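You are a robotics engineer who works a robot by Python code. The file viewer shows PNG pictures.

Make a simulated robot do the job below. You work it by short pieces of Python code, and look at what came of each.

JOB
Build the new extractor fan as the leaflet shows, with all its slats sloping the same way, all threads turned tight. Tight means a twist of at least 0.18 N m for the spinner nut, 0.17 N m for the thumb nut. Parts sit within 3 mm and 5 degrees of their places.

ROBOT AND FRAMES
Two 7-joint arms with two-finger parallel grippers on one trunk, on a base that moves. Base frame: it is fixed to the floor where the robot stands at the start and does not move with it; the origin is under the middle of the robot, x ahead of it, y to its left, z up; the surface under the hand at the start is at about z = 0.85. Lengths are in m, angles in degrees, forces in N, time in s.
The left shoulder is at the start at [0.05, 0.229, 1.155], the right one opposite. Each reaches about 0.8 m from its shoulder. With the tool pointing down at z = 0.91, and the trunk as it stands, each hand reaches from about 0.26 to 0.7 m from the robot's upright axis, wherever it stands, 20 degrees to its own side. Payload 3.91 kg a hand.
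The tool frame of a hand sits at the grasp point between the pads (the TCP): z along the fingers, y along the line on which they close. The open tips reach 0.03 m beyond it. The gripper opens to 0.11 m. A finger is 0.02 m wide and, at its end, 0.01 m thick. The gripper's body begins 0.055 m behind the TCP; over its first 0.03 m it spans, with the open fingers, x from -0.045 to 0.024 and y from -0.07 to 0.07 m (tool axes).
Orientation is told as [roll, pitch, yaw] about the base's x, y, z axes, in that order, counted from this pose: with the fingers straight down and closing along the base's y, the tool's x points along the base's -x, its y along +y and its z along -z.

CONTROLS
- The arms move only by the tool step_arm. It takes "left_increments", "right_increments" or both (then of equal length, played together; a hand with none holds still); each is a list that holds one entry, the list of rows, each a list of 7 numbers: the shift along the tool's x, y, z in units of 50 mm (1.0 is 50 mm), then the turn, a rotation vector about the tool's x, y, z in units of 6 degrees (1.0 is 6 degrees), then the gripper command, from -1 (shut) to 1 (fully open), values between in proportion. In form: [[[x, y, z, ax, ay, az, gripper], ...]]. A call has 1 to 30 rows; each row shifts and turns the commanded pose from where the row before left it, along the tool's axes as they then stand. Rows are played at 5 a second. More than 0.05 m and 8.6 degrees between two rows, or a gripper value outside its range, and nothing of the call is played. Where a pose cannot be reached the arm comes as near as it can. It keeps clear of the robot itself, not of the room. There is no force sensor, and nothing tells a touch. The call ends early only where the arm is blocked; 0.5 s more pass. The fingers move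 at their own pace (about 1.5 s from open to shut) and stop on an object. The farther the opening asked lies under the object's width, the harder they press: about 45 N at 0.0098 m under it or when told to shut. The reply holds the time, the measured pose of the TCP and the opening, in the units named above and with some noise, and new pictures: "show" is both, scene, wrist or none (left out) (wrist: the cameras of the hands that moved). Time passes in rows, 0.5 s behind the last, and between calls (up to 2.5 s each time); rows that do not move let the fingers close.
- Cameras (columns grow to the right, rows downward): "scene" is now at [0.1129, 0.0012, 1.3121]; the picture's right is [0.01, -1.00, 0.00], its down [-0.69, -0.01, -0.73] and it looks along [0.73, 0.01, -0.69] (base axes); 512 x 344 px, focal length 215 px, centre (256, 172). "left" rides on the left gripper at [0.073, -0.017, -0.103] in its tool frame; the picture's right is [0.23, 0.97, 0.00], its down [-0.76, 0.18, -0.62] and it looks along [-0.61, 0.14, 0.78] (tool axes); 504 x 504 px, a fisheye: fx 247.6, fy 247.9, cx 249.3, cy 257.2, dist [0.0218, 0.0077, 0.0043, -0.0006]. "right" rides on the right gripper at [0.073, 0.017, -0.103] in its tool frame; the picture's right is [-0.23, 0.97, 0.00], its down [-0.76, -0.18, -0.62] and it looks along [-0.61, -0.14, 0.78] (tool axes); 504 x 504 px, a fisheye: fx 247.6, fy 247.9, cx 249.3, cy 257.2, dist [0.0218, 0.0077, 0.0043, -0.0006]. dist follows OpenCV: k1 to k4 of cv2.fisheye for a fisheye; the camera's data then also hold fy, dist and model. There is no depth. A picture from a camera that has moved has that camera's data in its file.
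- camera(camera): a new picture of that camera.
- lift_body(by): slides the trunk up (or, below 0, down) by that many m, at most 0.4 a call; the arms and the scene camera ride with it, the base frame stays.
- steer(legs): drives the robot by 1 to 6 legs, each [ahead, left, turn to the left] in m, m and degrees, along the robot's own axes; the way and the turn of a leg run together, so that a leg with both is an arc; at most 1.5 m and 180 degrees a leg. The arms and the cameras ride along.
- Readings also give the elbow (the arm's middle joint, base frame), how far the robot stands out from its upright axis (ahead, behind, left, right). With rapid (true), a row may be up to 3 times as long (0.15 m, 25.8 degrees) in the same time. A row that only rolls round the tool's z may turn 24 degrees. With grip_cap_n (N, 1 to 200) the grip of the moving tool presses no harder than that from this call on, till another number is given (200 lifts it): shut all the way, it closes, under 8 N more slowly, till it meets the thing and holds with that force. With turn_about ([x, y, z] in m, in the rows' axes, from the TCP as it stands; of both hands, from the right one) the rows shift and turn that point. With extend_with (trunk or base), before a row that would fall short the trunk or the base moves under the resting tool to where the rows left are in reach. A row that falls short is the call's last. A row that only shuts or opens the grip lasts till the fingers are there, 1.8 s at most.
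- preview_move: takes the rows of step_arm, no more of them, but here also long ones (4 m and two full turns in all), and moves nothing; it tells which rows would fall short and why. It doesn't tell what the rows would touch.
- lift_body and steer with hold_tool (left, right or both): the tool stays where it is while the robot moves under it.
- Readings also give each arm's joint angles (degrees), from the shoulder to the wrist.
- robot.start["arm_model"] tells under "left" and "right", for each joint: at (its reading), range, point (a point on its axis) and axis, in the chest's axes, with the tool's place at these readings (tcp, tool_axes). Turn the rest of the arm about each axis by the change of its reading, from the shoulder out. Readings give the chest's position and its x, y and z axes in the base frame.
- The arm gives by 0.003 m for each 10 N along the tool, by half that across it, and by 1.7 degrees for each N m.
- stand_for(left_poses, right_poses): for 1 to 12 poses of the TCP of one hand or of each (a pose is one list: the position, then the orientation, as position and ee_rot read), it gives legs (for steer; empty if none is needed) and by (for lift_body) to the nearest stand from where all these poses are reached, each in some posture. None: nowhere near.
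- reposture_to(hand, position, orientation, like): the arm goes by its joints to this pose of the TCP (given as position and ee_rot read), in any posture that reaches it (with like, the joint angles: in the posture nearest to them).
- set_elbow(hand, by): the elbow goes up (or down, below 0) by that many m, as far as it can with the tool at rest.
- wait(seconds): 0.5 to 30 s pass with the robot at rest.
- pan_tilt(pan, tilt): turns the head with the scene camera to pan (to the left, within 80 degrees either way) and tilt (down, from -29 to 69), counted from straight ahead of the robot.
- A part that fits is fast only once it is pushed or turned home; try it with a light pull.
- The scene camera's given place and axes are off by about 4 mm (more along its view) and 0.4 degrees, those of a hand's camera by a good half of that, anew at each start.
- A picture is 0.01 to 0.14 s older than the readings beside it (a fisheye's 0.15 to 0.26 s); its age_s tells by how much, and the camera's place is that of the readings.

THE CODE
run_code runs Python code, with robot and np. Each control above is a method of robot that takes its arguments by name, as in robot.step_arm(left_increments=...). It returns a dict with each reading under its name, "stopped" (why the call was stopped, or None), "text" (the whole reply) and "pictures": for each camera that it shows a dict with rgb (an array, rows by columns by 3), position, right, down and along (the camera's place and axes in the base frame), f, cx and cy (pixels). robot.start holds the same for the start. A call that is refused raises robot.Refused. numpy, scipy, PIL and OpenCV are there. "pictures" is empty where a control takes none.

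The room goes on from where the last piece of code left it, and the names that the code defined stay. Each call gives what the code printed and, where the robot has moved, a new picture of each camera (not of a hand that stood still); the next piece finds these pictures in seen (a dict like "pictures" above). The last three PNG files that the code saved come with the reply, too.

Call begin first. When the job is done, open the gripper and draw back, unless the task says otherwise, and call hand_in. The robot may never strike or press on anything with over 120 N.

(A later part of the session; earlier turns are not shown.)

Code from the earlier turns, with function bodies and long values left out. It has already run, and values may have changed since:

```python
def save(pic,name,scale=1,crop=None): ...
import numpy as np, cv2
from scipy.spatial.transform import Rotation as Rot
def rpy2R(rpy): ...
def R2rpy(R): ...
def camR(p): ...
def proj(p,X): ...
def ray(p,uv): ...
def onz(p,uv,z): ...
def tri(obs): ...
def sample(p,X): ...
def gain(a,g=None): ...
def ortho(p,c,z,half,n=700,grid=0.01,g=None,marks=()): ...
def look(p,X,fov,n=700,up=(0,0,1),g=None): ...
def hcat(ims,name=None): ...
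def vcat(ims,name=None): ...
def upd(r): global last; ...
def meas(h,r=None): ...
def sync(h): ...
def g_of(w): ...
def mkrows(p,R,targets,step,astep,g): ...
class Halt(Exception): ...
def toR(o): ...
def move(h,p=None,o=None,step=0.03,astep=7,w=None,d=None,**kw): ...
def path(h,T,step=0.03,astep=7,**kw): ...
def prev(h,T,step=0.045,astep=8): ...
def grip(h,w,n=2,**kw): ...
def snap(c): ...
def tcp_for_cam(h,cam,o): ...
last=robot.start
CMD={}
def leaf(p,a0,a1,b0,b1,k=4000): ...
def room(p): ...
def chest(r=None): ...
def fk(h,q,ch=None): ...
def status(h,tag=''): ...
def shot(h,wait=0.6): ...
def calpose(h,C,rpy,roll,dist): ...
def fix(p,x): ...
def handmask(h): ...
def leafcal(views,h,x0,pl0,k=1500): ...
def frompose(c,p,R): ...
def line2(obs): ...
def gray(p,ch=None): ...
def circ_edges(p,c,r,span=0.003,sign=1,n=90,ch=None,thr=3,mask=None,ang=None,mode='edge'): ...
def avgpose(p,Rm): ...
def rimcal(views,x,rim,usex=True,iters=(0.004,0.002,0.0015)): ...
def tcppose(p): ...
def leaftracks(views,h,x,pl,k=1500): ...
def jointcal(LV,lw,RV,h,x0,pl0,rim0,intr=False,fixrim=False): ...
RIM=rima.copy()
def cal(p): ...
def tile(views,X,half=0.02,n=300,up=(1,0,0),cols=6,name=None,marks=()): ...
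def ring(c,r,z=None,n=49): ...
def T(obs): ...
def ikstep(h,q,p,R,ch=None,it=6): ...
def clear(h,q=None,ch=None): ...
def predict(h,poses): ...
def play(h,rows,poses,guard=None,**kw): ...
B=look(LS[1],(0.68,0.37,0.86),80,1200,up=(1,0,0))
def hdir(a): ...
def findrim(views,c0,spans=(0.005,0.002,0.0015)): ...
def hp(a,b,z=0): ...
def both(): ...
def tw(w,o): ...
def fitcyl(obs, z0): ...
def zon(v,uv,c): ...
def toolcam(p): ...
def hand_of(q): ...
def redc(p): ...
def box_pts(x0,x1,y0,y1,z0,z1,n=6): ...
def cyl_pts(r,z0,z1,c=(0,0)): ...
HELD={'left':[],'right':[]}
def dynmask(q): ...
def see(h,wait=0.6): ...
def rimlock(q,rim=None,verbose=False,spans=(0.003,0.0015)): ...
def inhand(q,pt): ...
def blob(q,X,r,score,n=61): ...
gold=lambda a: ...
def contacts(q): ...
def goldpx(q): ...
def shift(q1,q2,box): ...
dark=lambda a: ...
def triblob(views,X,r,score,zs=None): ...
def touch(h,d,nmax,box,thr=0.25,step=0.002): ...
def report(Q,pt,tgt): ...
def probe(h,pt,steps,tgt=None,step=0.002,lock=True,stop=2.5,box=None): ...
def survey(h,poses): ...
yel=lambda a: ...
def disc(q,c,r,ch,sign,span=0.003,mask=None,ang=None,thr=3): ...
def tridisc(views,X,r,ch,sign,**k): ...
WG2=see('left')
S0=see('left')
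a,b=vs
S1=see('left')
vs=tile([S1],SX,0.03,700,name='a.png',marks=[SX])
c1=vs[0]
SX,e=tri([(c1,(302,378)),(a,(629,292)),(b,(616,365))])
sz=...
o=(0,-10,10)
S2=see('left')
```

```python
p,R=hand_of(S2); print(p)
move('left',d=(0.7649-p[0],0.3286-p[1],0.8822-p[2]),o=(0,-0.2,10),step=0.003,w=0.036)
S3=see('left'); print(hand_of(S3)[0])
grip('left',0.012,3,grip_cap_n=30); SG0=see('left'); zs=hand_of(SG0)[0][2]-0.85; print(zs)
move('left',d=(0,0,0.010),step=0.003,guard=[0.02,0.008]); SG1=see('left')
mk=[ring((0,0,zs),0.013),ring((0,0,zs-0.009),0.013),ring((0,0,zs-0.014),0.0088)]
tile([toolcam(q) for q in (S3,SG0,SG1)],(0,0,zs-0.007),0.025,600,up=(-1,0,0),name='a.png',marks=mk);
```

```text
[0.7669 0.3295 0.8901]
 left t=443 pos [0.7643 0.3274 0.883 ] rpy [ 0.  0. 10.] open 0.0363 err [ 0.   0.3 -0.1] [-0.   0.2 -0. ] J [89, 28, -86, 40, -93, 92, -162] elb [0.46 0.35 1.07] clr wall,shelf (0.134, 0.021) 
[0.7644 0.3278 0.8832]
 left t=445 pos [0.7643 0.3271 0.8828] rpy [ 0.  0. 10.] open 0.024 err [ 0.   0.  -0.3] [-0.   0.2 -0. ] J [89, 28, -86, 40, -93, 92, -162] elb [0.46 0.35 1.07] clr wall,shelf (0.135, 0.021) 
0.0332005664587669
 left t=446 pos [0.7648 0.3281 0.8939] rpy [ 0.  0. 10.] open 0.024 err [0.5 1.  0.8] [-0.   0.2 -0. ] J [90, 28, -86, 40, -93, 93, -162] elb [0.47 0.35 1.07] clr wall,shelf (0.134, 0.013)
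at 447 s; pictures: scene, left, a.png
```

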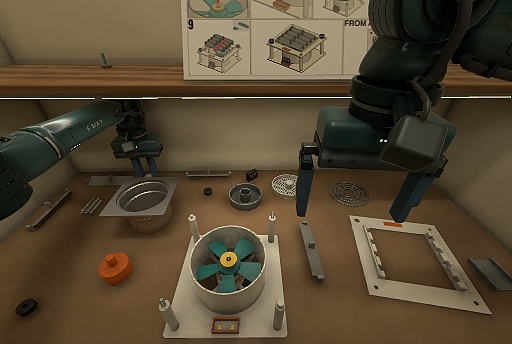

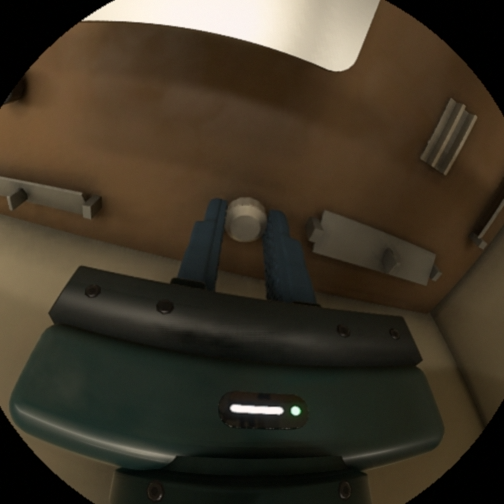

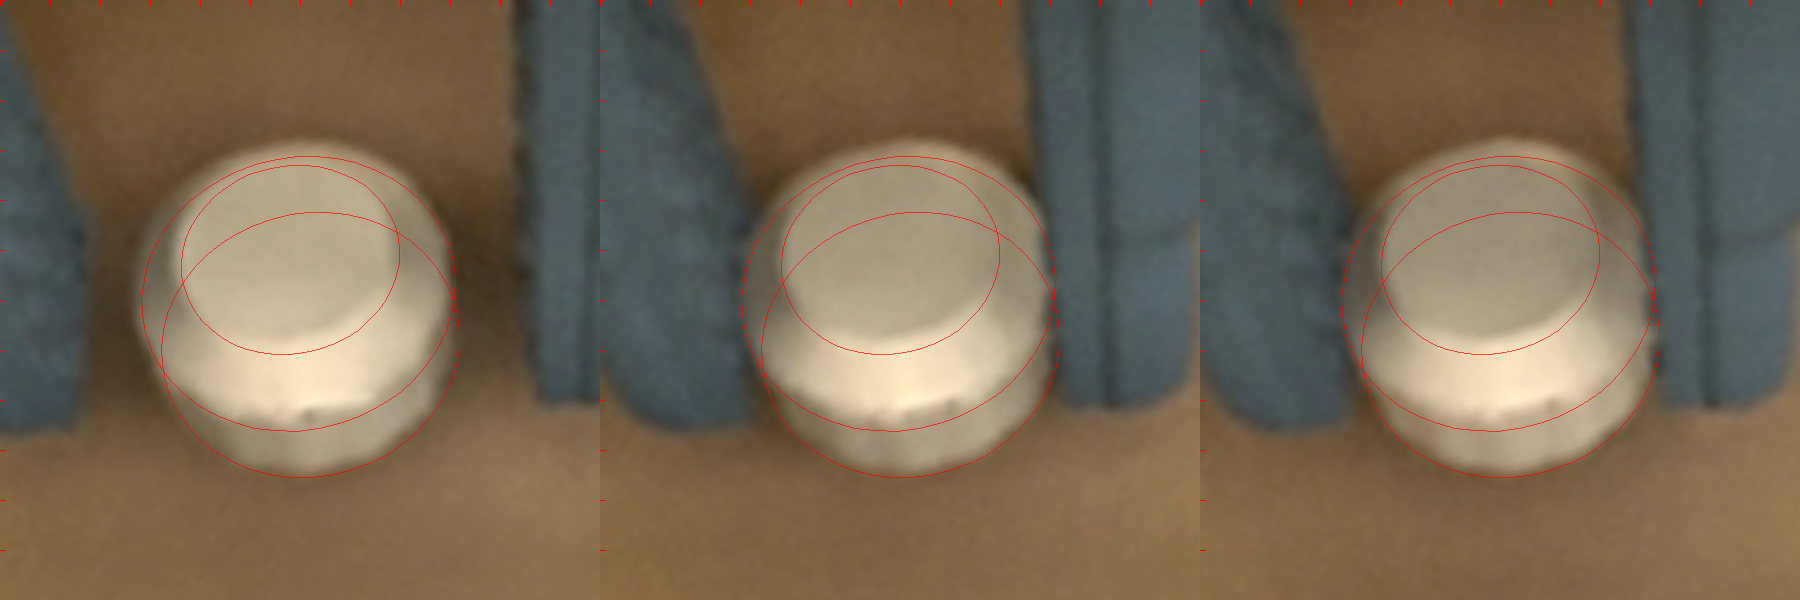

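```python
G8=[0.02,0.008]
move('left',(0.756,0.335,0.9115),(0,-25,12),step=0.006,astep=3,guard=G8)
upd(robot.steer(legs=[[-0.07,0,0]],hold_tool='left')); both()
move('left',(0.745,0.365,0.9215),(0,-32,12),step=0.008,guard=G8,quiet=True)
move('left',(0.718,0.383,0.9215),(0,-32,12),step=0.008,guard=G8)
upd(robot.steer(legs=[[-0.12,0.012,0]])); both()
```

```text
left t=449 pos [0.7562 0.3361 0.9122] rpy [ -0.2 -24.8  12. ] open 0.024 err [0.2 1.1 0.7] [-0.2  0.2 -0.1] J [89, 48, -86, 78, -107, 74, -141] elb [0.4  0.43 1.07] clr wall,shelf (0.047, 0.011) 
 left t=451 pos [0.7565 0.3364 0.9121] rpy [ -0.1 -24.8  12. ] open 0.024 err [0. 0. 0.] [0. 0. 0.] J [89, 33, -84, 50, -104, 71, -154] elb [0.38 0.37 1.07] clr wall,shelf (0.111, 0.012) 
 right t=451 pos [ 0.4192 -0.1311  1.0699] rpy [ 0.2 -0.4  0. ] open 0.1094 err [0. 0. 0.] [0. 0. 0.] J [115, 38, -79, 118, -60, 103, -90] elb [ 0.4  -0.42  1.18] clr wall,shelf (0.065, 0.214) 
base [0.0896, -0.0357, 4.2] chest [0.0899, -0.0378, 1.0697] [0.717, 0.295, 0.44, 0.469] {} None
 left t=454 pos [0.72   0.3823 0.9226] rpy [ -0.3 -31.8  12.1] open 0.024 err [ 2.  -0.7  1.1] [-0.3  0.1 -0.1] J [88, 48, -84, 69, -108, 66, -149] elb [0.33 0.43 1.06] clr wall,shelf (0.044, 0.013) 
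 left t=456 pos [0.5982 0.3861 0.9217] rpy [ -0.3 -31.8  12.1] open 0.024 err [0. 0. 0.] [0. 0. 0.] J [88, 48, -84, 69, -108, 66, -149] elb [0.21 0.43 1.07] clr wall,shelf (0.032, 0.086) 
 right t=456 pos [ 0.3001 -0.1296  1.0695] rpy [ 0.2 -0.4  0. ] open 0.1094 err [0. 0. 0.] [0. 0. 0.] J [115, 38, -79, 118, -60, 103, -90] elb [ 0.28 -0.42  1.18] clr wall,shelf (0.078, 0.327) 
base [-0.0291, -0.0382, 4.5] chest [-0.0297, -0.0351, 1.0703] [0.684, 0.295, 0.508, 0.469] {} None
at 456 s; pictures: scene, right, left
```

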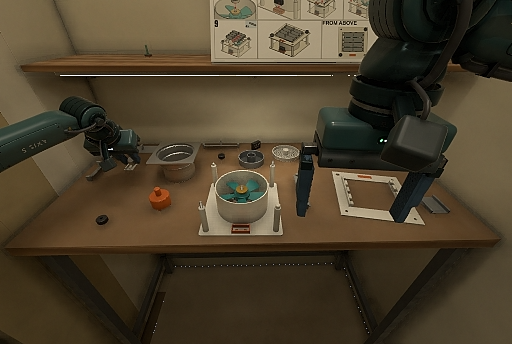

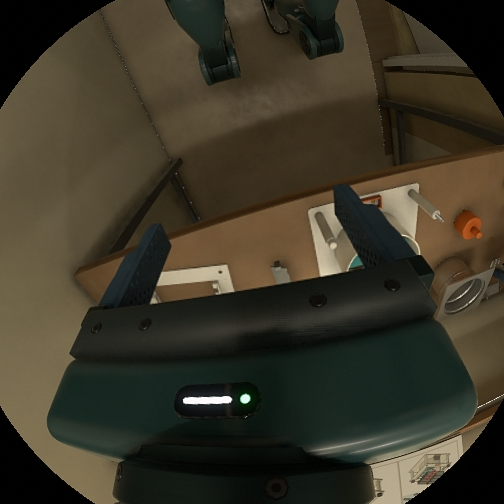

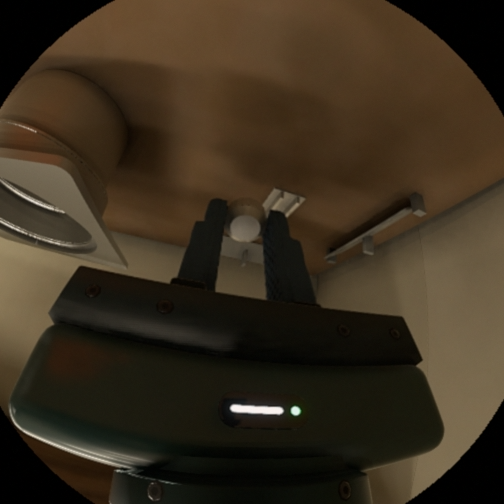

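```python
move('right',(0.43,-0.18,1.04),(0,0,0),quiet=True)
move('left',(0.52,0.37,0.99),(0,-5,20),step=0.02,quiet=True)
move('left',(0.50,0.15,1.0),(0,0,60),step=0.03,quiet=True)
sb=np.array([-0.0002,0,zs]); HELD['left']=[cyl_pts(0.015,zs-0.018,zs+0.001)]
move('left',hp(0,0,0.99),(0,0,140),step=0.03,astep=8,quiet=True)
move('left',hp(0,0,0.918+0.008+zs),(0,0,184.6),step=0.01,astep=8)
Q=rimlock(see('left'),verbose=True); report(Q,sb,hp(0,0,0.918))
oR=(0,-50,94.6)
print(rpy2R(oR)); 
oR2=rpy2R(oR)@Rot.from_euler('z',180,degrees=True).as_matrix(); print(R2rpy(oR2))
prev('right',[(hp(-0.02,-0.16,0.96),(0,0,-85)),(hp(0.0,-0.13,0.93),oR2)])
```

```text
left t=466 pos [0.496  0.04   0.9589] rpy [   0.2   -0.2 -175.3] open 0.024 err [ 0.1  0.6 -0.3] [-0.2  0.2  0.1] J [96, 12, -86, 69, -86, 98, 58] elb [0.31 0.27 1.11] clr wall,shelf (0.205, 0.101) 
rimlock shift mm [ 0.02 -0.77  0.26] n 106 med 0.13
part-target mm [ 0.2 -0.4  8.2] rpy [   0.14   -0.26 -175.4 ]
[[ 0.0516 -0.9968 -0.0614]
 [-0.6407 -0.0802  0.7636]
 [-0.766   0.     -0.6428]]
[  0.   50.  -85.4]
every row is in reach
at 466 s; pictures: scene, right, left
```

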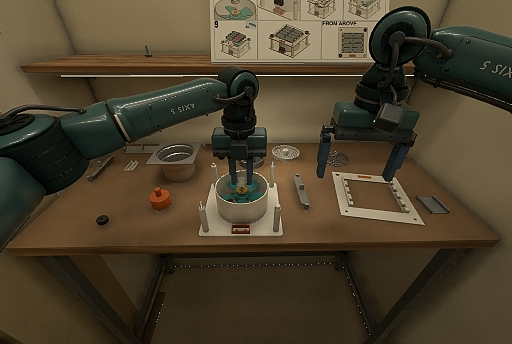

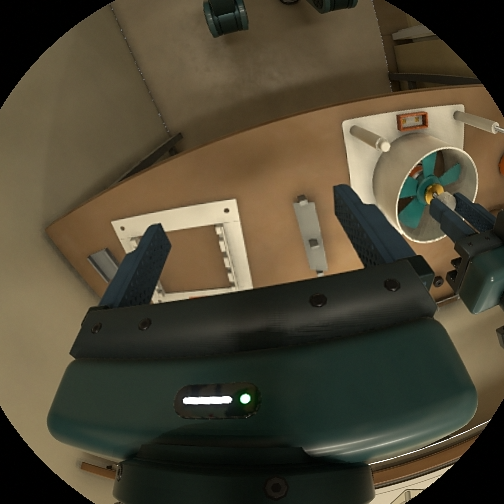

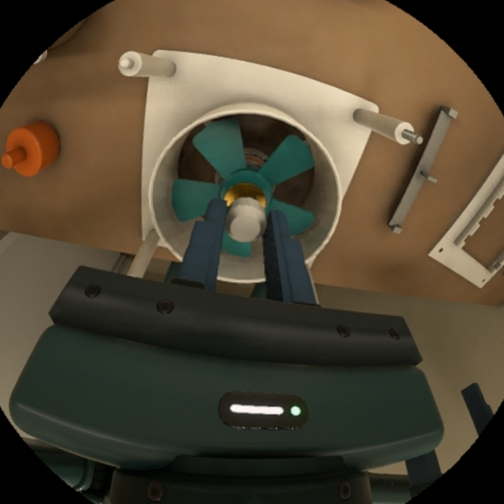

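```python
move('right',hp(-0.02,-0.20,0.98),(0,15,-85),astep=8,w=0.08,quiet=True)
move('right',hp(0.0,-0.135,0.935),oR2,step=0.015,astep=6)
O0=see('right')
def obs(O,z=0.92,half=0.025,n=600,marks=()):
    d=np.linalg.norm(hp(0,0,z)-O['position']); return look(O,hp(0,0,z),2*np.degrees(np.arctan(half/d)),n)
move('left',o=(0,0,274.6),astep=8)
Q=rimlock(see('left'),verbose=True); report(Q,sb,hp(0,0,0.918))
O1=see('right')
hcat([obs(O0,n=800),obs(O1,n=800)],'a.png')
```

```text
right t=471 pos [ 0.5047 -0.0963  0.9354] rpy [  0.1  49.9 -85.4] open 0.0797 err [-2.  -1.1  0.4] [-0.1 -0.1 -0.1] J [86, 43, -85, 84, -52, 62, -60] elb [ 0.29 -0.44  1.05] clr wall,shelf (0.058, 0.128) 
 left t=474 pos [0.4956 0.0395 0.9594] rpy [  0.    0.2 -85.6] open 0.024 err [-0.3  0.1  0.2] [ 0.2  0.  -0.2] J [98, 12, -88, 69, -85, 96, 148] elb [0.3  0.26 1.11] clr wall,shelf (0.206, 0.101) 
rimlock shift mm [-1.   -0.19  0.69] n 109 med 0.18
part-target mm [-0.  -0.7  8.6] rpy [  0.03   0.2  -85.47]
at 475 s; pictures: scene, right, left, a.png
```

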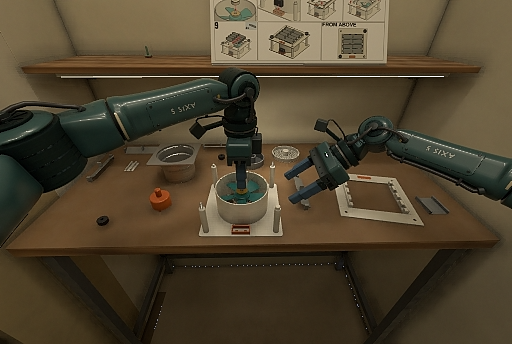

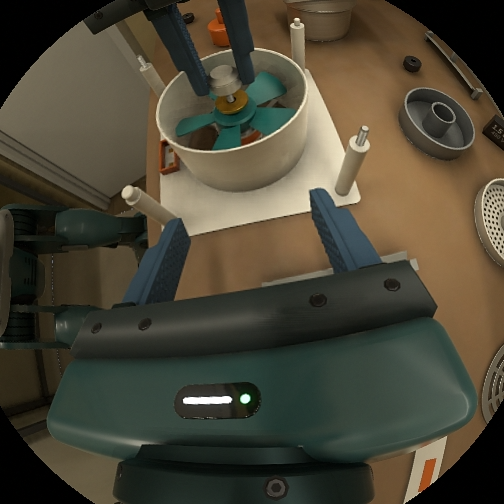

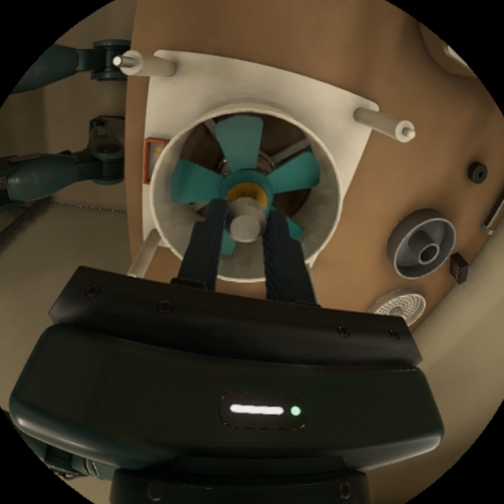

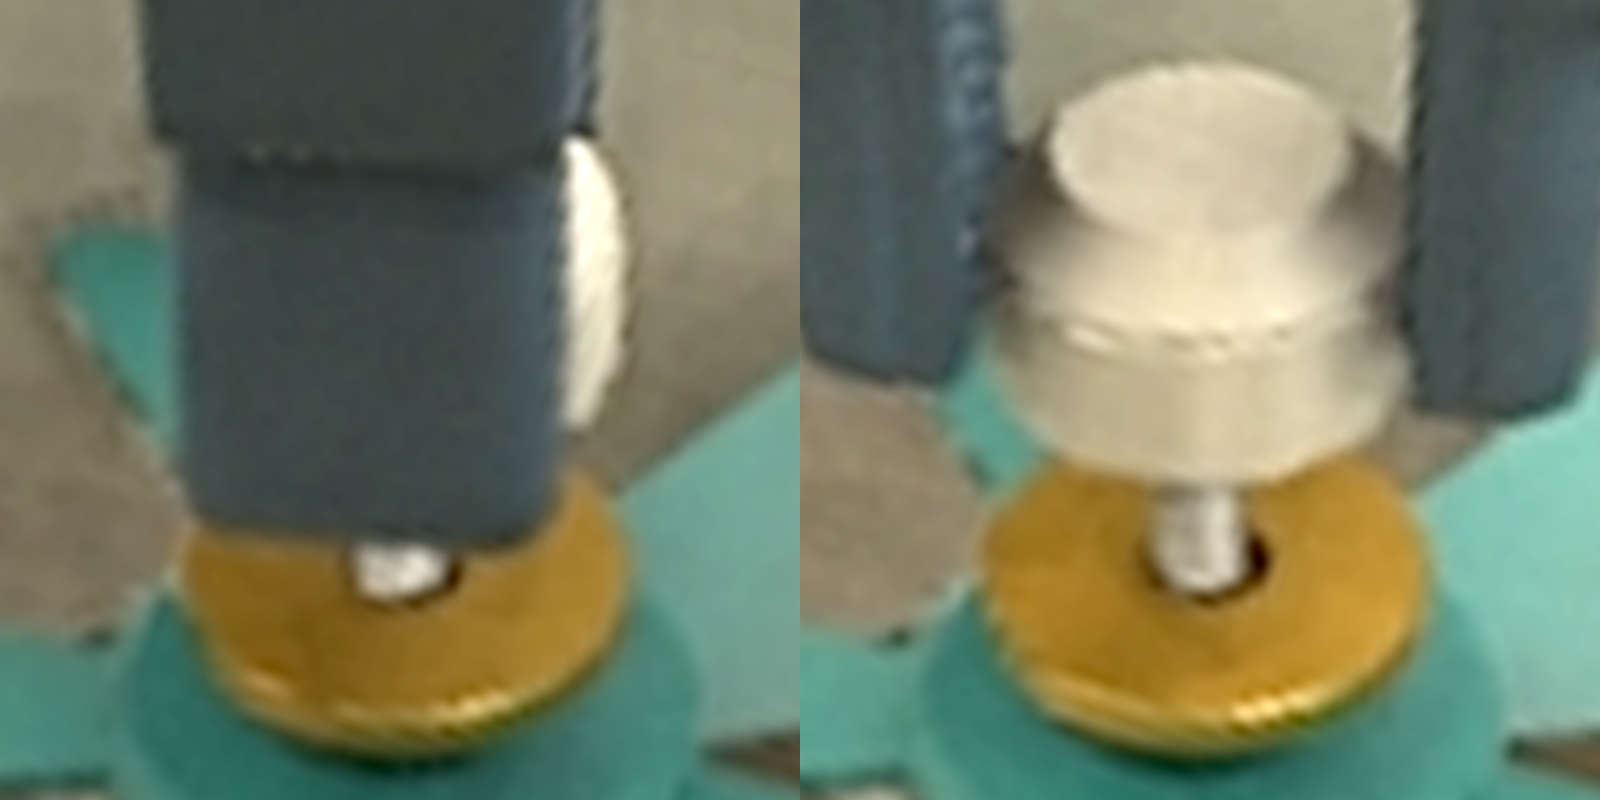

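```python
sb=np.array([0.0002,0,zs])
move('left',d=(0,0.0004,-0.005),step=0.002,quiet=True)
Q=probe('left',sb,[(0,0,-0.0015)]*7,stop=2.0)
O2=see('right',0); hcat([obs(O2,n=700)],'a.png')
```

```text
cmd z 0.9527 give [-0.3 -0.2  0.3] part-tgt [-0.4  0.5] part z 0.9198 rpy [ -0.    0.1 -85.6] open 0.024 
cmd z 0.9512 give [-0.4 -0.4  0.6] part-tgt [-0.4  0.3] part z 0.9186 rpy [  0.    0.1 -85.5] open 0.024 
cmd z 0.9497 give [-0.3 -0.3  0.3] part-tgt [-0.3  0.4] part z 0.9168 rpy [  0.    0.2 -85.6] open 0.024 
cmd z 0.9482 give [-0.3 -0.4  0.1] part-tgt [-0.3  0.4] part z 0.9151 rpy [  0.    0.2 -85.6] open 0.024 
cmd z 0.9467 give [-0.2 -0.5  0.6] part-tgt [-0.2  0.2] part z 0.9141 rpy [  0.    0.2 -85.6] open 0.024 
cmd z 0.9452 give [-0.2 -0.2  0.3] part-tgt [-0.2  0.5] part z 0.9123 rpy [ -0.    0.2 -85.6] open 0.024 
cmd z 0.9437 give [-0.2 -0.2  1.8] part-tgt [-0.2  0.5] part z 0.9123 rpy [ -0.    0.2 -85.6] open 0.024
at 484 s; pictures: scene, left, a.png
```

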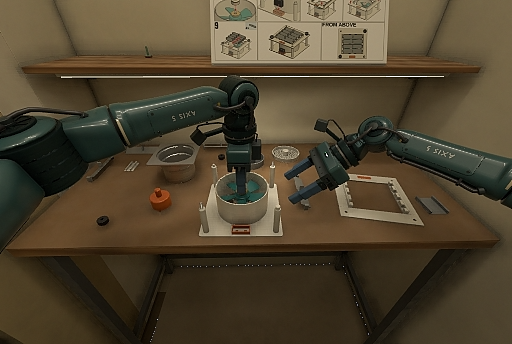

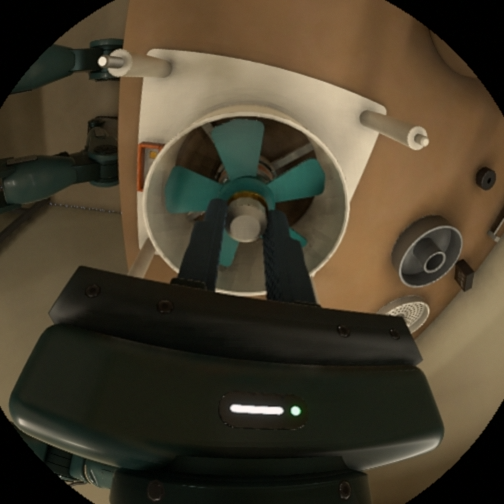

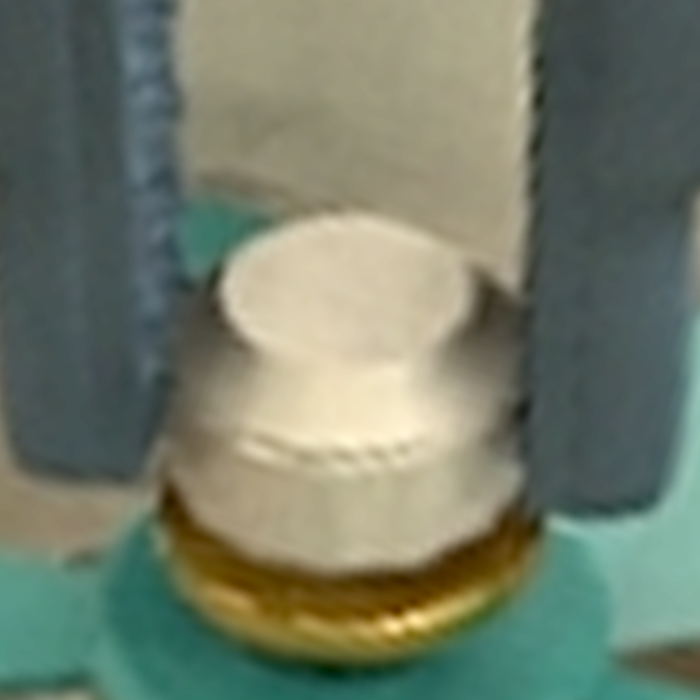

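```python
def Rz(a): return Rot.from_euler('z',a,degrees=True).as_matrix()
def twist(h,Q=None):
    R=meas(h)[1] if Q is None else hand_of(Q)[1]
    return np.degrees(Rot.from_matrix(R@CMD[h][1].T).as_rotvec())
def turn(h,deg,dz=0,astep=5,pivot=None):
    p,R=CMD[h]; n=max(1,int(np.ceil(abs(deg)/astep))); T=[]
    c=p if pivot is None else p+R@np.array(pivot)
    for i in range(1,n+1):
        Q_=Rz(deg*i/n); T.append((c+Q_@(p-c)+np.array([0,0,dz*i/n]),Q_@R))
    return path(h,T,astep=astep+0.1,quiet=True,tol=0.02)
OB=O2; TOT=0
def screw_log(h,o,OB,boxes):
    Q=see(h,0.5); O=snap(o); p,R=hand_of(Q)
    print('tot',TOT,'z %.4f'%p[2],'give',np.round((p-CMD[h][0])*1000,1),'twist',twist(h,Q).round(2),'open',last[h+'_opening'],'J7',last[h+'_joint angles'][6],'housing px',[shift(OB,O,b).tolist() for b in boxes])
    return Q,O
boxes=[(115,178,150,212),(345,120,378,160)]
for i in range(6):
    turn('left',-30,-0.00015); TOT+=30
    Q,O=screw_log('left','right',OB,boxes)
    if abs(twist('left',Q)[2])>0.5: break
O3=see('right',0); hcat([obs(O2,n=700),obs(O3,n=700)],'a.png')
```

```text
tot 30 z 0.9439 give [ 0.2 -0.3  0.4] twist [ 0.22 -0.06  0.19] open 0.024 J7 118.2 housing px [[0.11999999731779099, 0.1899999976158142], [0.1599999964237213, 0.2800000011920929]]
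tot 60 z 0.9444 give [-0.3  0.1  1. ] twist [-0.07 -0.03 -0.3 ] open 0.024 J7 87.8 housing px [[0.09000000357627869, 0.029999999329447746], [0.019999999552965164, 0.10000000149011612]]
tot 90 z 0.9446 give [0.1 0.4 1.4] twist [ 0.02 -0.12  0.14] open 0.024 J7 58.2 housing px [[0.05000000074505806, 0.03999999910593033], [-0.0, 0.07000000029802322]]
tot 120 z 0.9435 give [-0.4 -0.2  0.4] twist [-0.12 -0.   -0.08] open 0.024 J7 28.1 housing px [[0.05000000074505806, 0.05000000074505806], [0.009999999776482582, 0.07999999821186066]]
tot 150 z 0.9442 give [-0.5  0.1  1.3] twist [-0.12 -0.01 -0.1 ] open 0.024 J7 -2.0 housing px [[0.09000000357627869, -0.019999999552965164], [0.009999999776482582, 0.03999999910593033]]
tot 180 z 0.9443 give [-0.6 -0.3  1.5] twist [-0.11 -0.03 -0.1 ] open 0.024 J7 -31.9 housing px [[0.07999999821186066, 0.009999999776482582], [0.009999999776482582, 0.03999999910593033]]
at 496 s; pictures: scene, left, a.png
```

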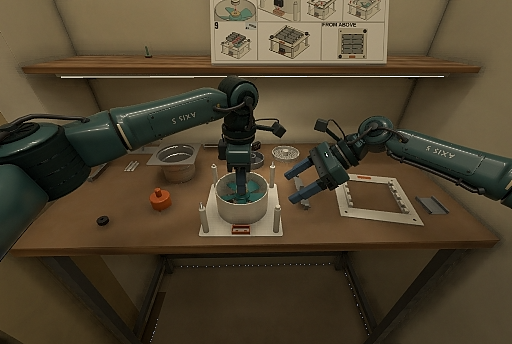

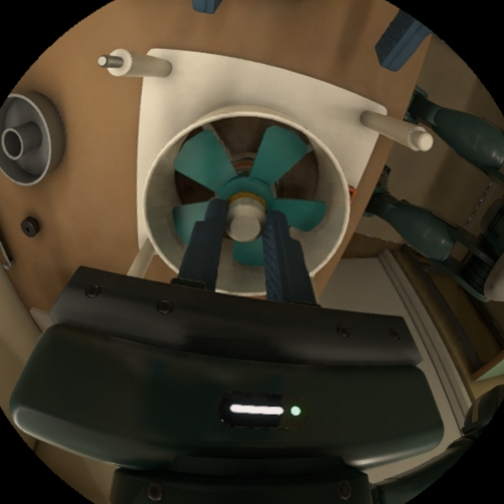

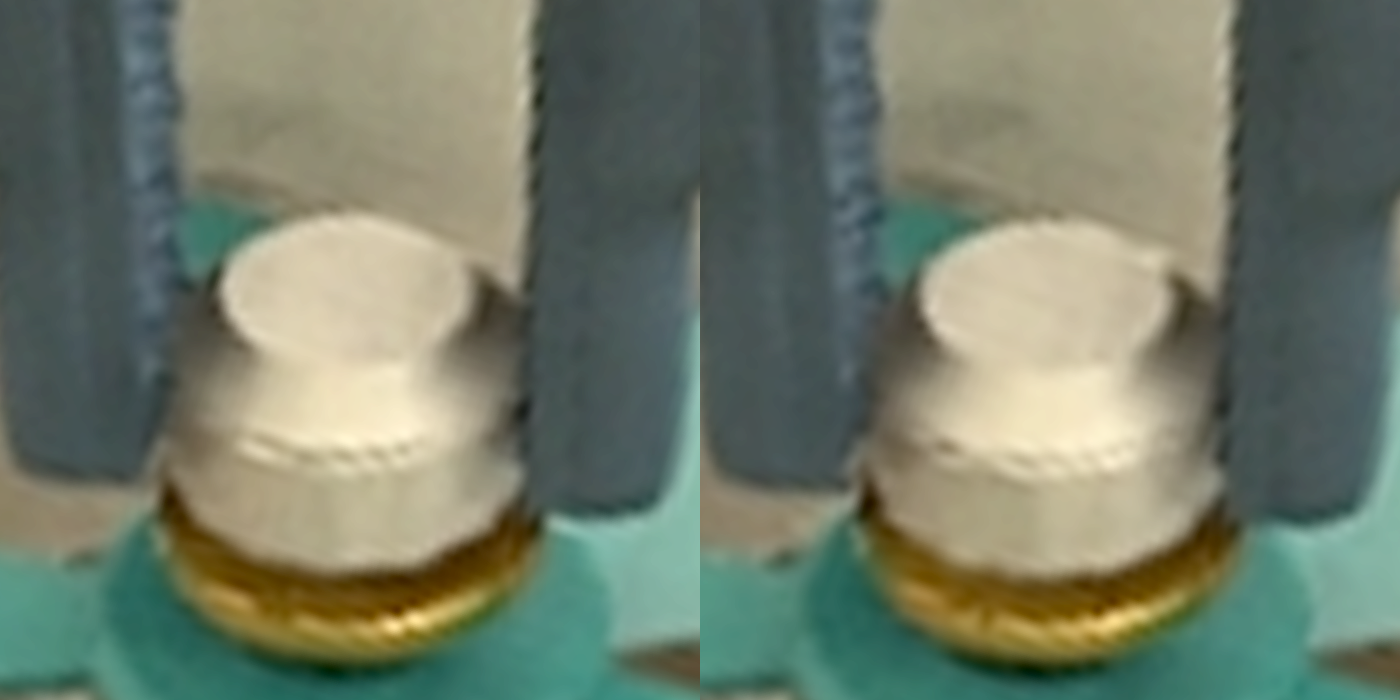

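```python
def screw_log(h,o,OB,boxes):
    Q=see(h,0.5); O=snap(o); p,R=hand_of(Q)
    print('tot',TOT,'z %.4f'%p[2],'give',np.round((p-CMD[h][0])*1000,1),'twist',twist(h,Q).round(2),'open',last[h+'_opening'],'J7',last[h+'_joint angles'][6],'housing px',np.concatenate([shift(OB,O,b) for b in boxes]))
    return Q,O
for i in range(4):
    turn('left',-30,-0.00008); TOT+=30
    Q,O=screw_log('left','right',OB,boxes)
    if abs(twist('left',Q)[2])>0.5: break
move('left',d=(0,0,0.0035),step=0.001,quiet=True); Q,O=screw_log('left','right',OB,boxes)
move('left',d=(0,0,-0.002),step=0.001,quiet=True)
grip('left',0.036,2,quiet=True)
turn('left',300,0,astep=8)
Q,O=screw_log('left','right',OB,boxes); O4=see('right',0)
hcat([obs(O3,n=700),obs(O4,n=700)],'a.png')
Q=rimlock(Q); report(Q,sb,hp(0,0,0.918))
```

```text
tot 210 z 0.9440 give [ 0.6 -0.3  1.3] twist [-0.04  0.05 -0.12] open 0.024 J7 -61.9 housing px [ 0.06  0.06 -0.    0.  ]
tot 240 z 0.9450 give [ 0.7 -0.   2.3] twist [-0.06  0.07 -0.22] open 0.024 J7 -92.1 housing px [ 0.03  0.08 -0.02  0.11]
tot 270 z 0.9441 give [ 0.6 -0.2  1.5] twist [ 0.04  0.   -0.1 ] open 0.024 J7 -121.9 housing px [0.01 0.06 0.01 0.1 ]
tot 300 z 0.9443 give [ 0.3 -0.3  1.8] twist [ 0.03  0.03 -0.16] open 0.024 J7 -152.0 housing px [ 0.04  0.09 -0.02  0.11]
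tot 300 z 0.9458 give [ 0.3 -0.3 -0.2] twist [-0.01  0.09 -0.04] open 0.024 J7 -151.9 housing px [-1.13 -0.6   0.28 -1.55]
tot 300 z 0.9453 give [ 0.8 -0.1  1.3] twist [-0.01 -0.06 -0.25] open 0.0364 J7 147.6 housing px [-0.21  0.31 -0.14  0.01]
part-target mm [ 0.   0.5 -5.6] rpy [  0.06  -0.02 -85.65]
at 516 s; pictures: scene, left, a.png
```

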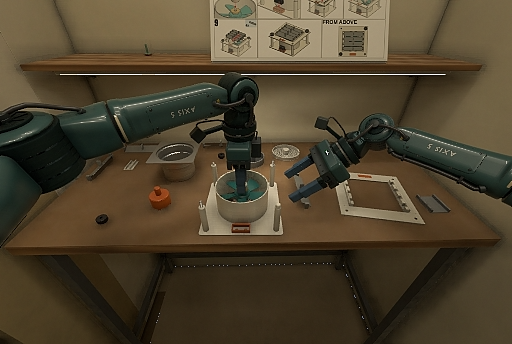

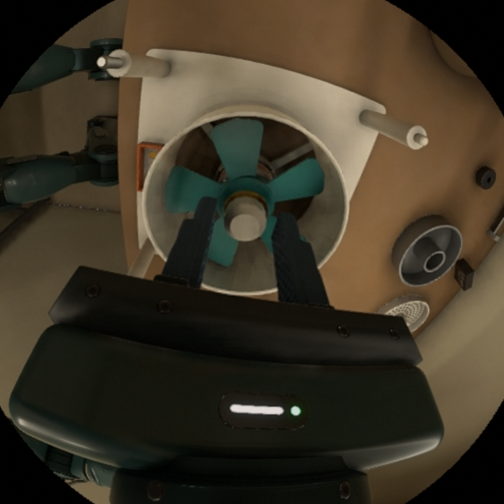

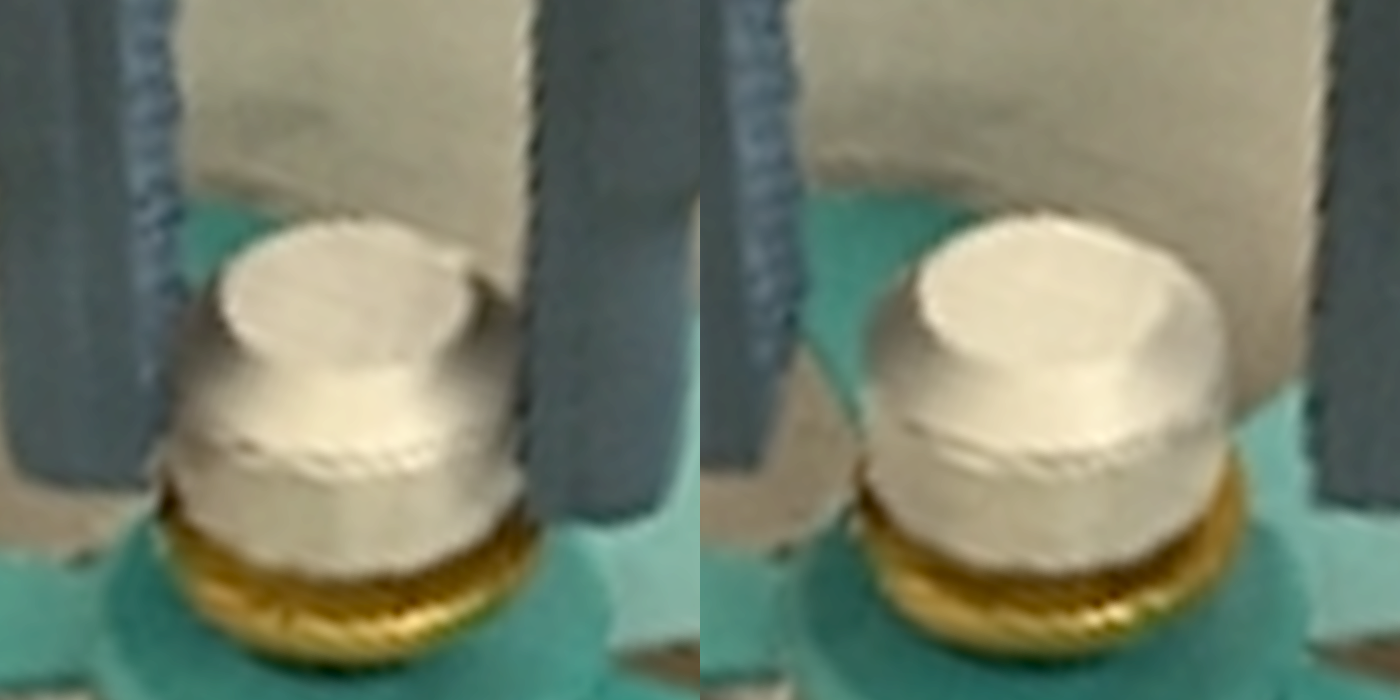

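```python
def stroke(h,o,boxes,n=10,deg=30,dz=-0.00008,tw_lim=0.45,px_lim=1.0):
    global TOT
    OB=snap(o)
    for i in range(n):
        turn(h,-deg,dz); TOT+=deg
        Q,O=screw_log(h,o,OB,boxes)
        if twist(h,Q)[2]>tw_lim or max(np.linalg.norm(shift(OB,O,b)) for b in boxes)>px_lim: return True
    return False
grip('left',0.012,3,grip_cap_n=30,quiet=True)
move('left',d=(0,0,-0.0008),step=0.001,quiet=True)
hit=stroke('left','right',boxes); print(hit)
if not hit:
    move('left',d=(0,0,0.0008),step=0.001,quiet=True); grip('left',0.036,2,quiet=True); turn('left',300,0,astep=8)
O5=see('right',0.5); hcat([obs(O4,n=700),obs(O5,n=700)],'a.png')
```

```text
tot 330 z 0.9447 give [1.  0.5 1.6] twist [-0.05 -0.12 -0.05] open 0.0243 J7 117.8 housing px [0.23 0.02 0.13 0.04]
tot 360 z 0.9451 give [1.3 0.6 2. ] twist [-0.04 -0.02 -0.17] open 0.0243 J7 87.8 housing px [0.2  0.02 0.1  0.04]
tot 390 z 0.9455 give [1.  0.2 2.6] twist [-0.05 -0.11 -0.11] open 0.0243 J7 57.9 housing px [ 0.22 -0.    0.12  0.05]
tot 420 z 0.9455 give [ 0.5 -1.   2.6] twist [-0.06  0.07 -0.3 ] open 0.0243 J7 27.7 housing px [ 0.05  0.05 -0.04  0.05]
tot 450 z 0.9445 give [ 0.9 -0.5  1.7] twist [-0.04  0.03 -0.06] open 0.0243 J7 -2.1 housing px [ 0.01  0.03 -0.01  0.  ]
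tot 480 z 0.9447 give [ 0.1 -0.6  2. ] twist [-0.01  0.08 -0.13] open 0.0243 J7 -32.2 housing px [-0.02 -0.02  0.   -0.07]
tot 510 z 0.9447 give [ 0.2 -0.7  2.1] twist [ 0.01  0.   -0.26] open 0.0243 J7 -62.2 housing px [-0.03  0.01 -0.03 -0.08]
tot 540 z 0.9444 give [ 0.3 -0.6  1.8] twist [ 0.02  0.04 -0.16] open 0.0243 J7 -92.1 housing px [-0.02  0.04  0.01  0.  ]
tot 570 z 0.9445 give [-0.  -1.3  2. ] twist [ 0.06  0.07 -0.34] open 0.0243 J7 -122.3 housing px [-0.    0.03  0.    0.01]
tot 600 z 0.9446 give [ 0.7 -1.1  2.2] twist [ 0.11 -0.06 -0.16] open 0.0243 J7 -152.0 housing px [ 0.02 -0.01 -0.02 -0.01]
False
at 549 s; pictures: scene, a.png
```

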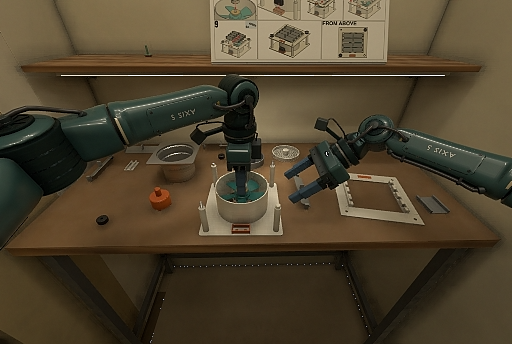

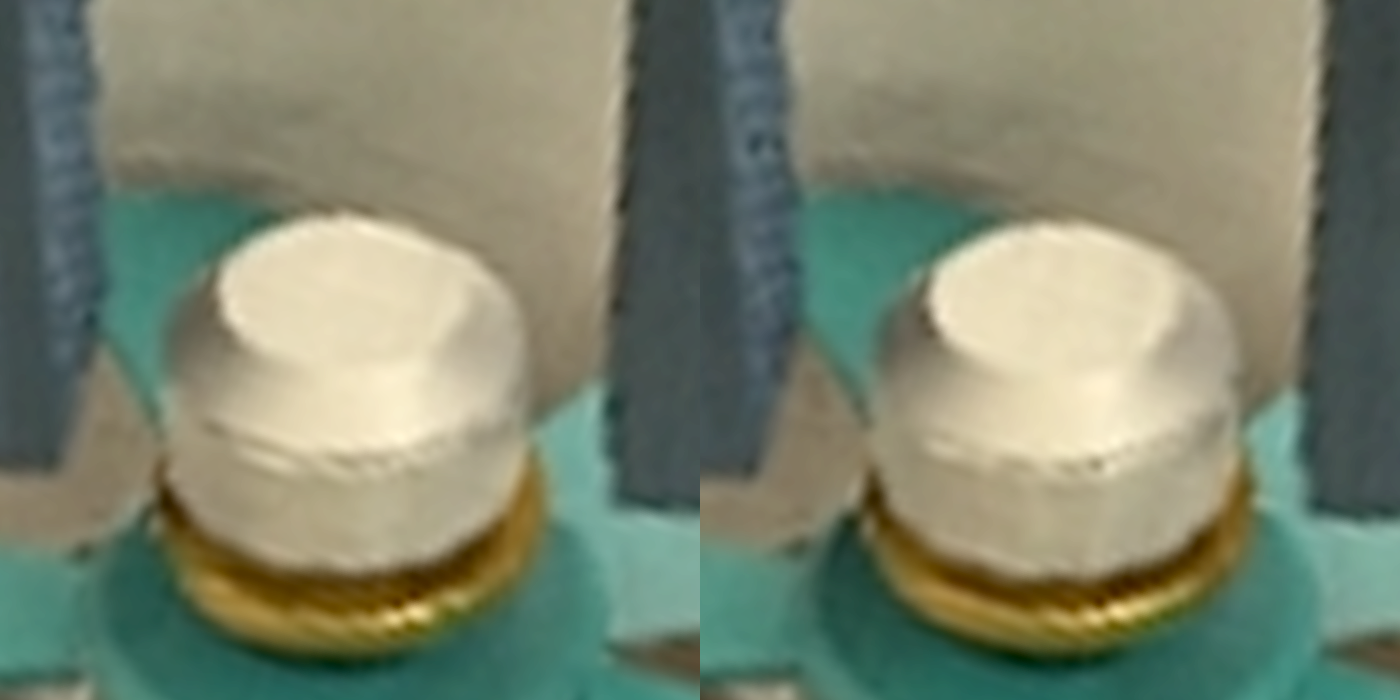

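```python
move('left',d=(0.0005,-0.0002,0),step=0.001,quiet=True)
grip('left',0.012,3,grip_cap_n=30,quiet=True)
move('left',d=(0,0,-0.0008),step=0.001,quiet=True)
hit=stroke('left','right',boxes); print(hit)
if not hit:
    move('left',d=(0,0,0.0008),step=0.001,quiet=True); grip('left',0.036,2,quiet=True); turn('left',300,0,astep=8)
O6=see('right',0.5); hcat([obs(O5,n=700),obs(O6,n=700)],'a.png')
```

```text
tot 630 z 0.9440 give [ 0.7 -0.1  1.7] twist [ 0.   -0.15 -0.21] open 0.0244 J7 117.8 housing px [ 0.04 -0.01  0.02  0.01]
tot 660 z 0.9435 give [1.5 0.4 1.3] twist [-0.06 -0.11 -0.49] open 0.0244 J7 87.6 housing px [ 0.06  0.03 -0.04  0.06]
tot 690 z 0.9442 give [0.2 0.1 2.1] twist [-0.14 -0.01 -0.28] open 0.0244 J7 57.8 housing px [ 0.02 -0.02  0.02 -0.02]
tot 720 z 0.9449 give [1.  0.2 2.8] twist [-0.06  0.07 -0.44] open 0.0244 J7 27.4 housing px [0.04 0.18 0.7  1.51]
True
at 560 s; pictures: scene, left, a.png
```

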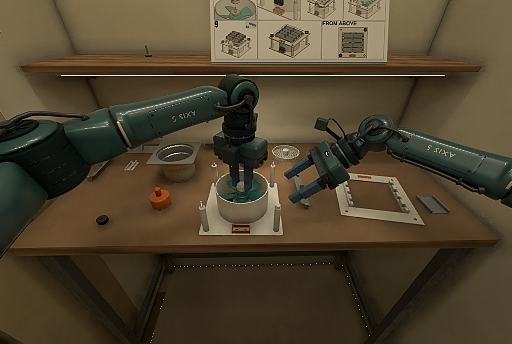

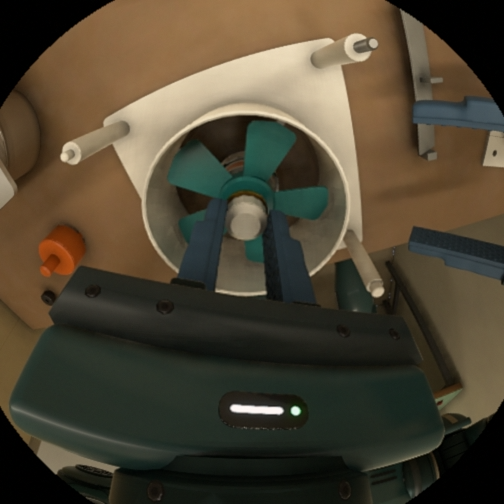

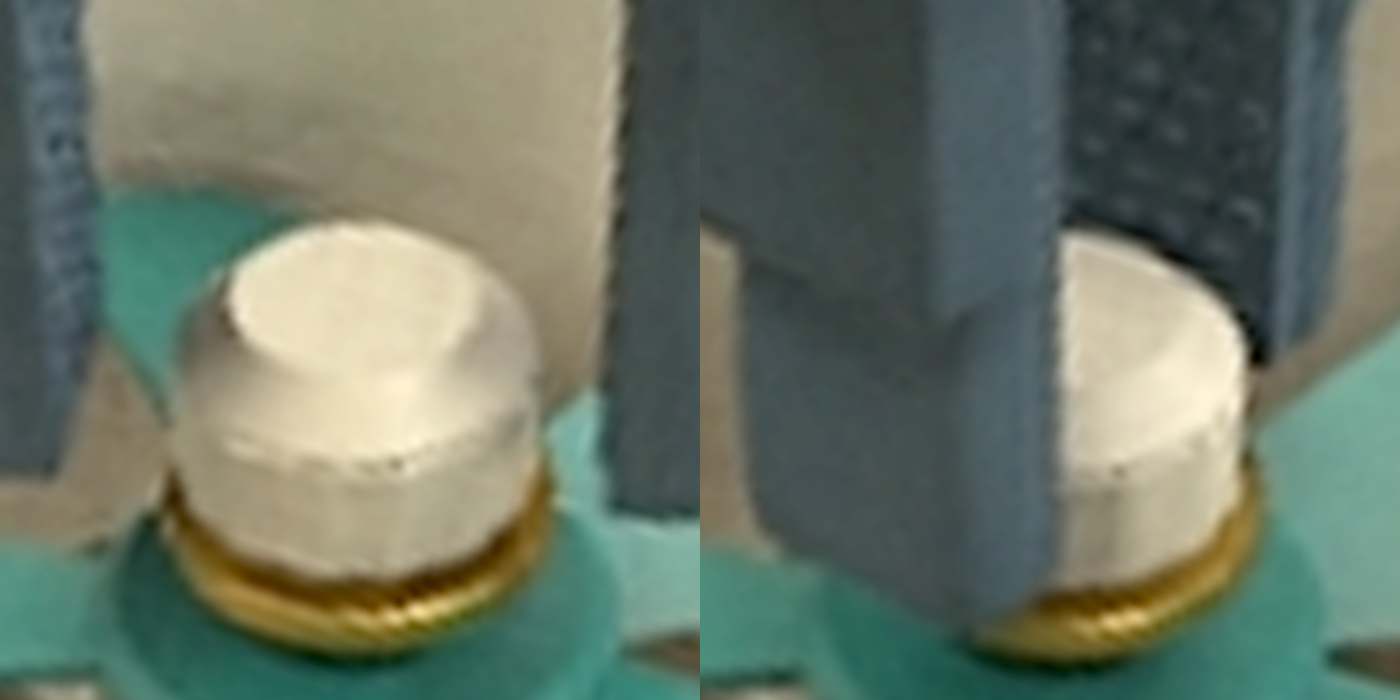

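```python
Q=see('left'); RIM[:2]=findrim([Q],RIM)
oH=(0,60,-85.4)
move('right',hp(-0.08,-0.145,0.935),oH,step=0.012,w=0.04)
O=see('right')
ortho(O,hp(-0.08,-0.08),0.9245,0.03,600,0.005,marks=[(*hp(-0.08,-0.08)[:2],0.007)]).save('a.png')
```

```text
rim [0.4978 0.0396] med 0.18 [50]
GUARD right [0.006 0.137] [6 0] 7 [ 77.  57. -81. 104. -47.  51. -63.]
Traceback (most recent call last):
  File "code85", line 4, in <module>
    move('right',hp(-0.08,-0.145,0.935),oH,step=0.012,w=0.04)
    ~~~~^^^^^^^^^^^^^^^^^^^^^^^^^^^^^^^^^^^^^^^^^^^^^^^^^^^^^
Halt: guard
at 561 s; pictures: scene
```

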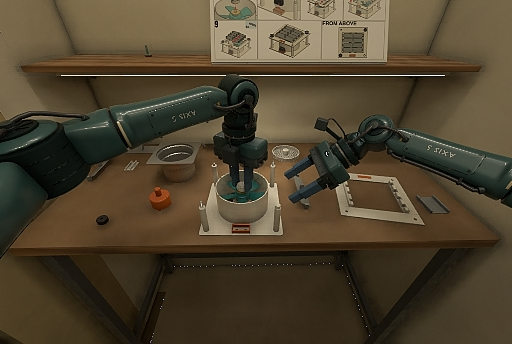

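```python
oH=(0,58,-85.4)
move('right',hp(0.08,-0.145,0.945),oH,step=0.012,w=0.04)
O=see('right')
c,r=disc(O,hp(0.08,-0.08,0.9245),0.007,None,-1,ang=np.r_[150:400:5]); print(c-hp(0.08,-0.08),r)
ortho(O,hp(0.08,-0.08),0.9245,0.03,600,0.005,marks=[(*hp(0.08,-0.08)[:2],0.007)]).save('a.png')
```

```text
right t=562 pos [ 0.5884 -0.0989  0.944 ] rpy [ -0.2  58.2 -85.5] open 0.0396 err [-0.7 -0.4 -1. ] [0.2 0.1 0.1] J [82, 29, -78, 52, -45, 73, -76] elb [ 0.32 -0.37  1.04] clr wall,shelf (0.118, 0.076) 
[-0.0003 -0.0024  0.9245] 0.006975119067124653
at 563 s; pictures: scene, right, a.png
```

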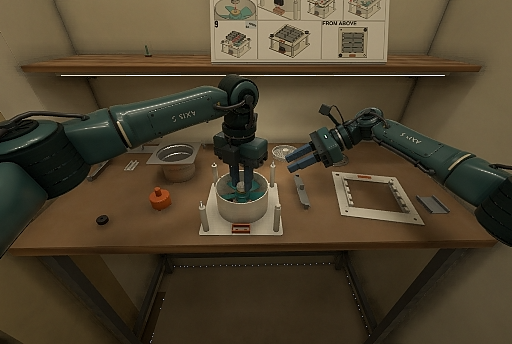

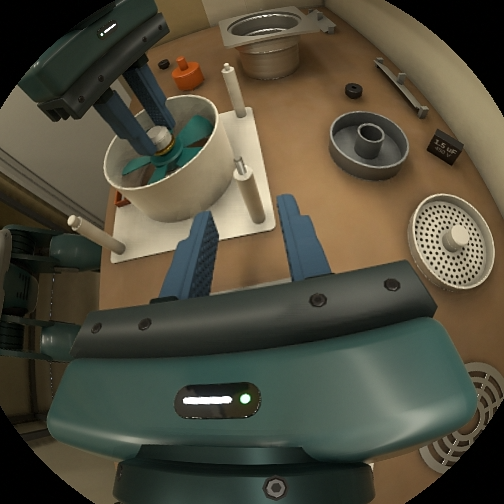

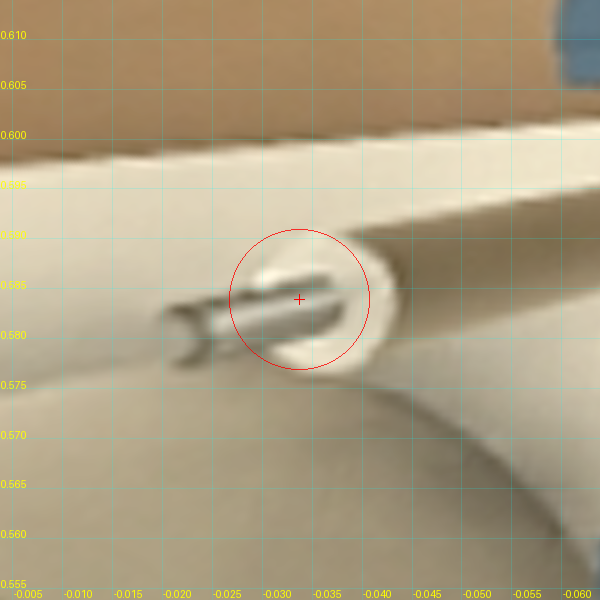

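```python
move('right',hp(0.0802,-0.098,0.915),oH,step=0.006)
grip('right',0.0,3,grip_cap_n=40)
Ob=see('right'); boxes2=[(40,235,100,300)]
def tighten(h,n,deg,lim,base=None,box=None):
    global TOT
    Q0=see(h,0.5); 
    for i in range(n):
        turn(h,-deg,-0.001*deg/360,astep=2.5); TOT+=deg
        Q=see(h,0.5); p,R=hand_of(Q); t=twist(h,Q)
        print('tot',TOT,'z %.4f'%p[2],'give',np.round((p-CMD[h][0])*1000,1),'twist',t.round(2),'open',last[h+'_opening'],'J7',last[h+'_joint angles'][6],'other',last[('right' if h=='left' else 'left')+'_position'])
        if t[2]>lim: break
    return Q
print(twist('left'))
Q=tighten('left',16,10,0.1)
O7=see('right',0); hcat([obs(Ob,n=700),obs(O7,n=700)],'a.png')
```

```text
right t=565 pos [ 0.584  -0.0519  0.9133] rpy [ -0.1  58.2 -85.6] open 0.0396 err [-1.6 -0.2 -1.7] [ 0.2  0.1 -0.1] J [79, 24, -79, 52, -46, 68, -76] elb [ 0.33 -0.35  1.02] clr wall,shelf (0.143, 0.1) 
 right t=567 pos [ 0.5828 -0.0524  0.9133] rpy [ -0.2  58.  -85.8] open 0.013 err [-2.8 -0.7 -1.7] [-0.   0.1 -0.2] J [79, 25, -79, 52, -47, 67, -76] elb [ 0.33 -0.35  1.02] clr wall,shelf (0.141, 0.102) 
[ 0.0433  0.0901 -0.5   ]
tot 730 z 0.9446 give [ 1.  -0.5  2.5] twist [-0.06  0.2  -0.37] open 0.0244 J7 17.6 other [0.5827, -0.0524, 0.9133]
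tot 740 z 0.9441 give [ 1.2 -0.1  2.1] twist [ 0.03  0.18 -0.2 ] open 0.0244 J7 7.8 other [0.5827, -0.0524, 0.9133]
tot 750 z 0.9444 give [0.6 0.1 2.4] twist [ 0.03  0.21 -0.27] open 0.0244 J7 -2.3 other [0.5827, -0.0524, 0.9133]
tot 760 z 0.9444 give [ 0.7 -0.3  2.5] twist [-0.04  0.2  -0.34] open 0.0244 J7 -12.4 other [0.5826, -0.0524, 0.9133]
tot 770 z 0.9440 give [1.1 0.1 2.1] twist [ 0.19  0.15 -0.32] open 0.0244 J7 -22.4 other [0.5826, -0.0524, 0.9133]
tot 780 z 0.9437 give [ 0.9 -0.6  1.8] twist [ 0.09  0.19 -0.44] open 0.0244 J7 -32.4 other [0.5826, -0.0526, 0.9133]
tot 790 z 0.9445 give [ 0.9 -0.2  2.6] twist [ 0.15  0.12 -0.24] open 0.0244 J7 -42.3 other [0.5826, -0.0526, 0.9133]
tot 800 z 0.9440 give [ 1.2 -0.2  2.1] twist [ 0.18  0.12 -0.14] open 0.0244 J7 -52.2 other [0.5826, -0.0526, 0.9133]
tot 810 z 0.9438 give [ 1.1 -0.5  2. ] twist [ 0.15  0.14 -0.15] open 0.0244 J7 -62.2 other [0.5826, -0.0526, 0.9133]
tot 820 z 0.9436 give [ 1.4 -0.9  1.8] twist [ 0.16  0.13 -0.28] open 0.0244 J7 -72.4 other [0.5826, -0.0525, 0.9133]
tot 830 z 0.9440 give [ 1.7 -0.3  2.2] twist [ 0.26  0.08 -0.11] open 0.0244 J7 -82.1 other [0.5825, -0.0525, 0.9133]
tot 840 z 0.9442 give [ 1.1 -0.4  2.5] twist [ 0.29  0.02 -0.27] open 0.0244 J7 -92.3 other [0.5825, -0.0525, 0.9133]
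tot 850 z 0.9437 give [0.8 0.3 2. ] twist [ 0.18 -0.1  -0.33] open 0.0244 J7 -102.1 other [0.5828, -0.0515, 0.9144]
tot 860 z 0.9436 give [ 0.3 -1.   2. ] twist [ 0.21  0.   -0.17] open 0.0244 J7 -112.0 other [0.5828, -0.0515, 0.9144]
tot 870 z 0.9439 give [ 0.4 -0.7  2.2] twist [ 0.15 -0.19 -0.2 ] open 0.0244 J7 -122.0 other [0.5828, -0.0515, 0.9144]
tot 880 z 0.9436 give [ 0.3 -0.5  2. ] twist [ 0.13 -0.14 -0.42] open 0.0244 J7 -132.1 other [0.5828, -0.0515, 0.9144]
at 592 s; pictures: scene, right, left, a.png
```

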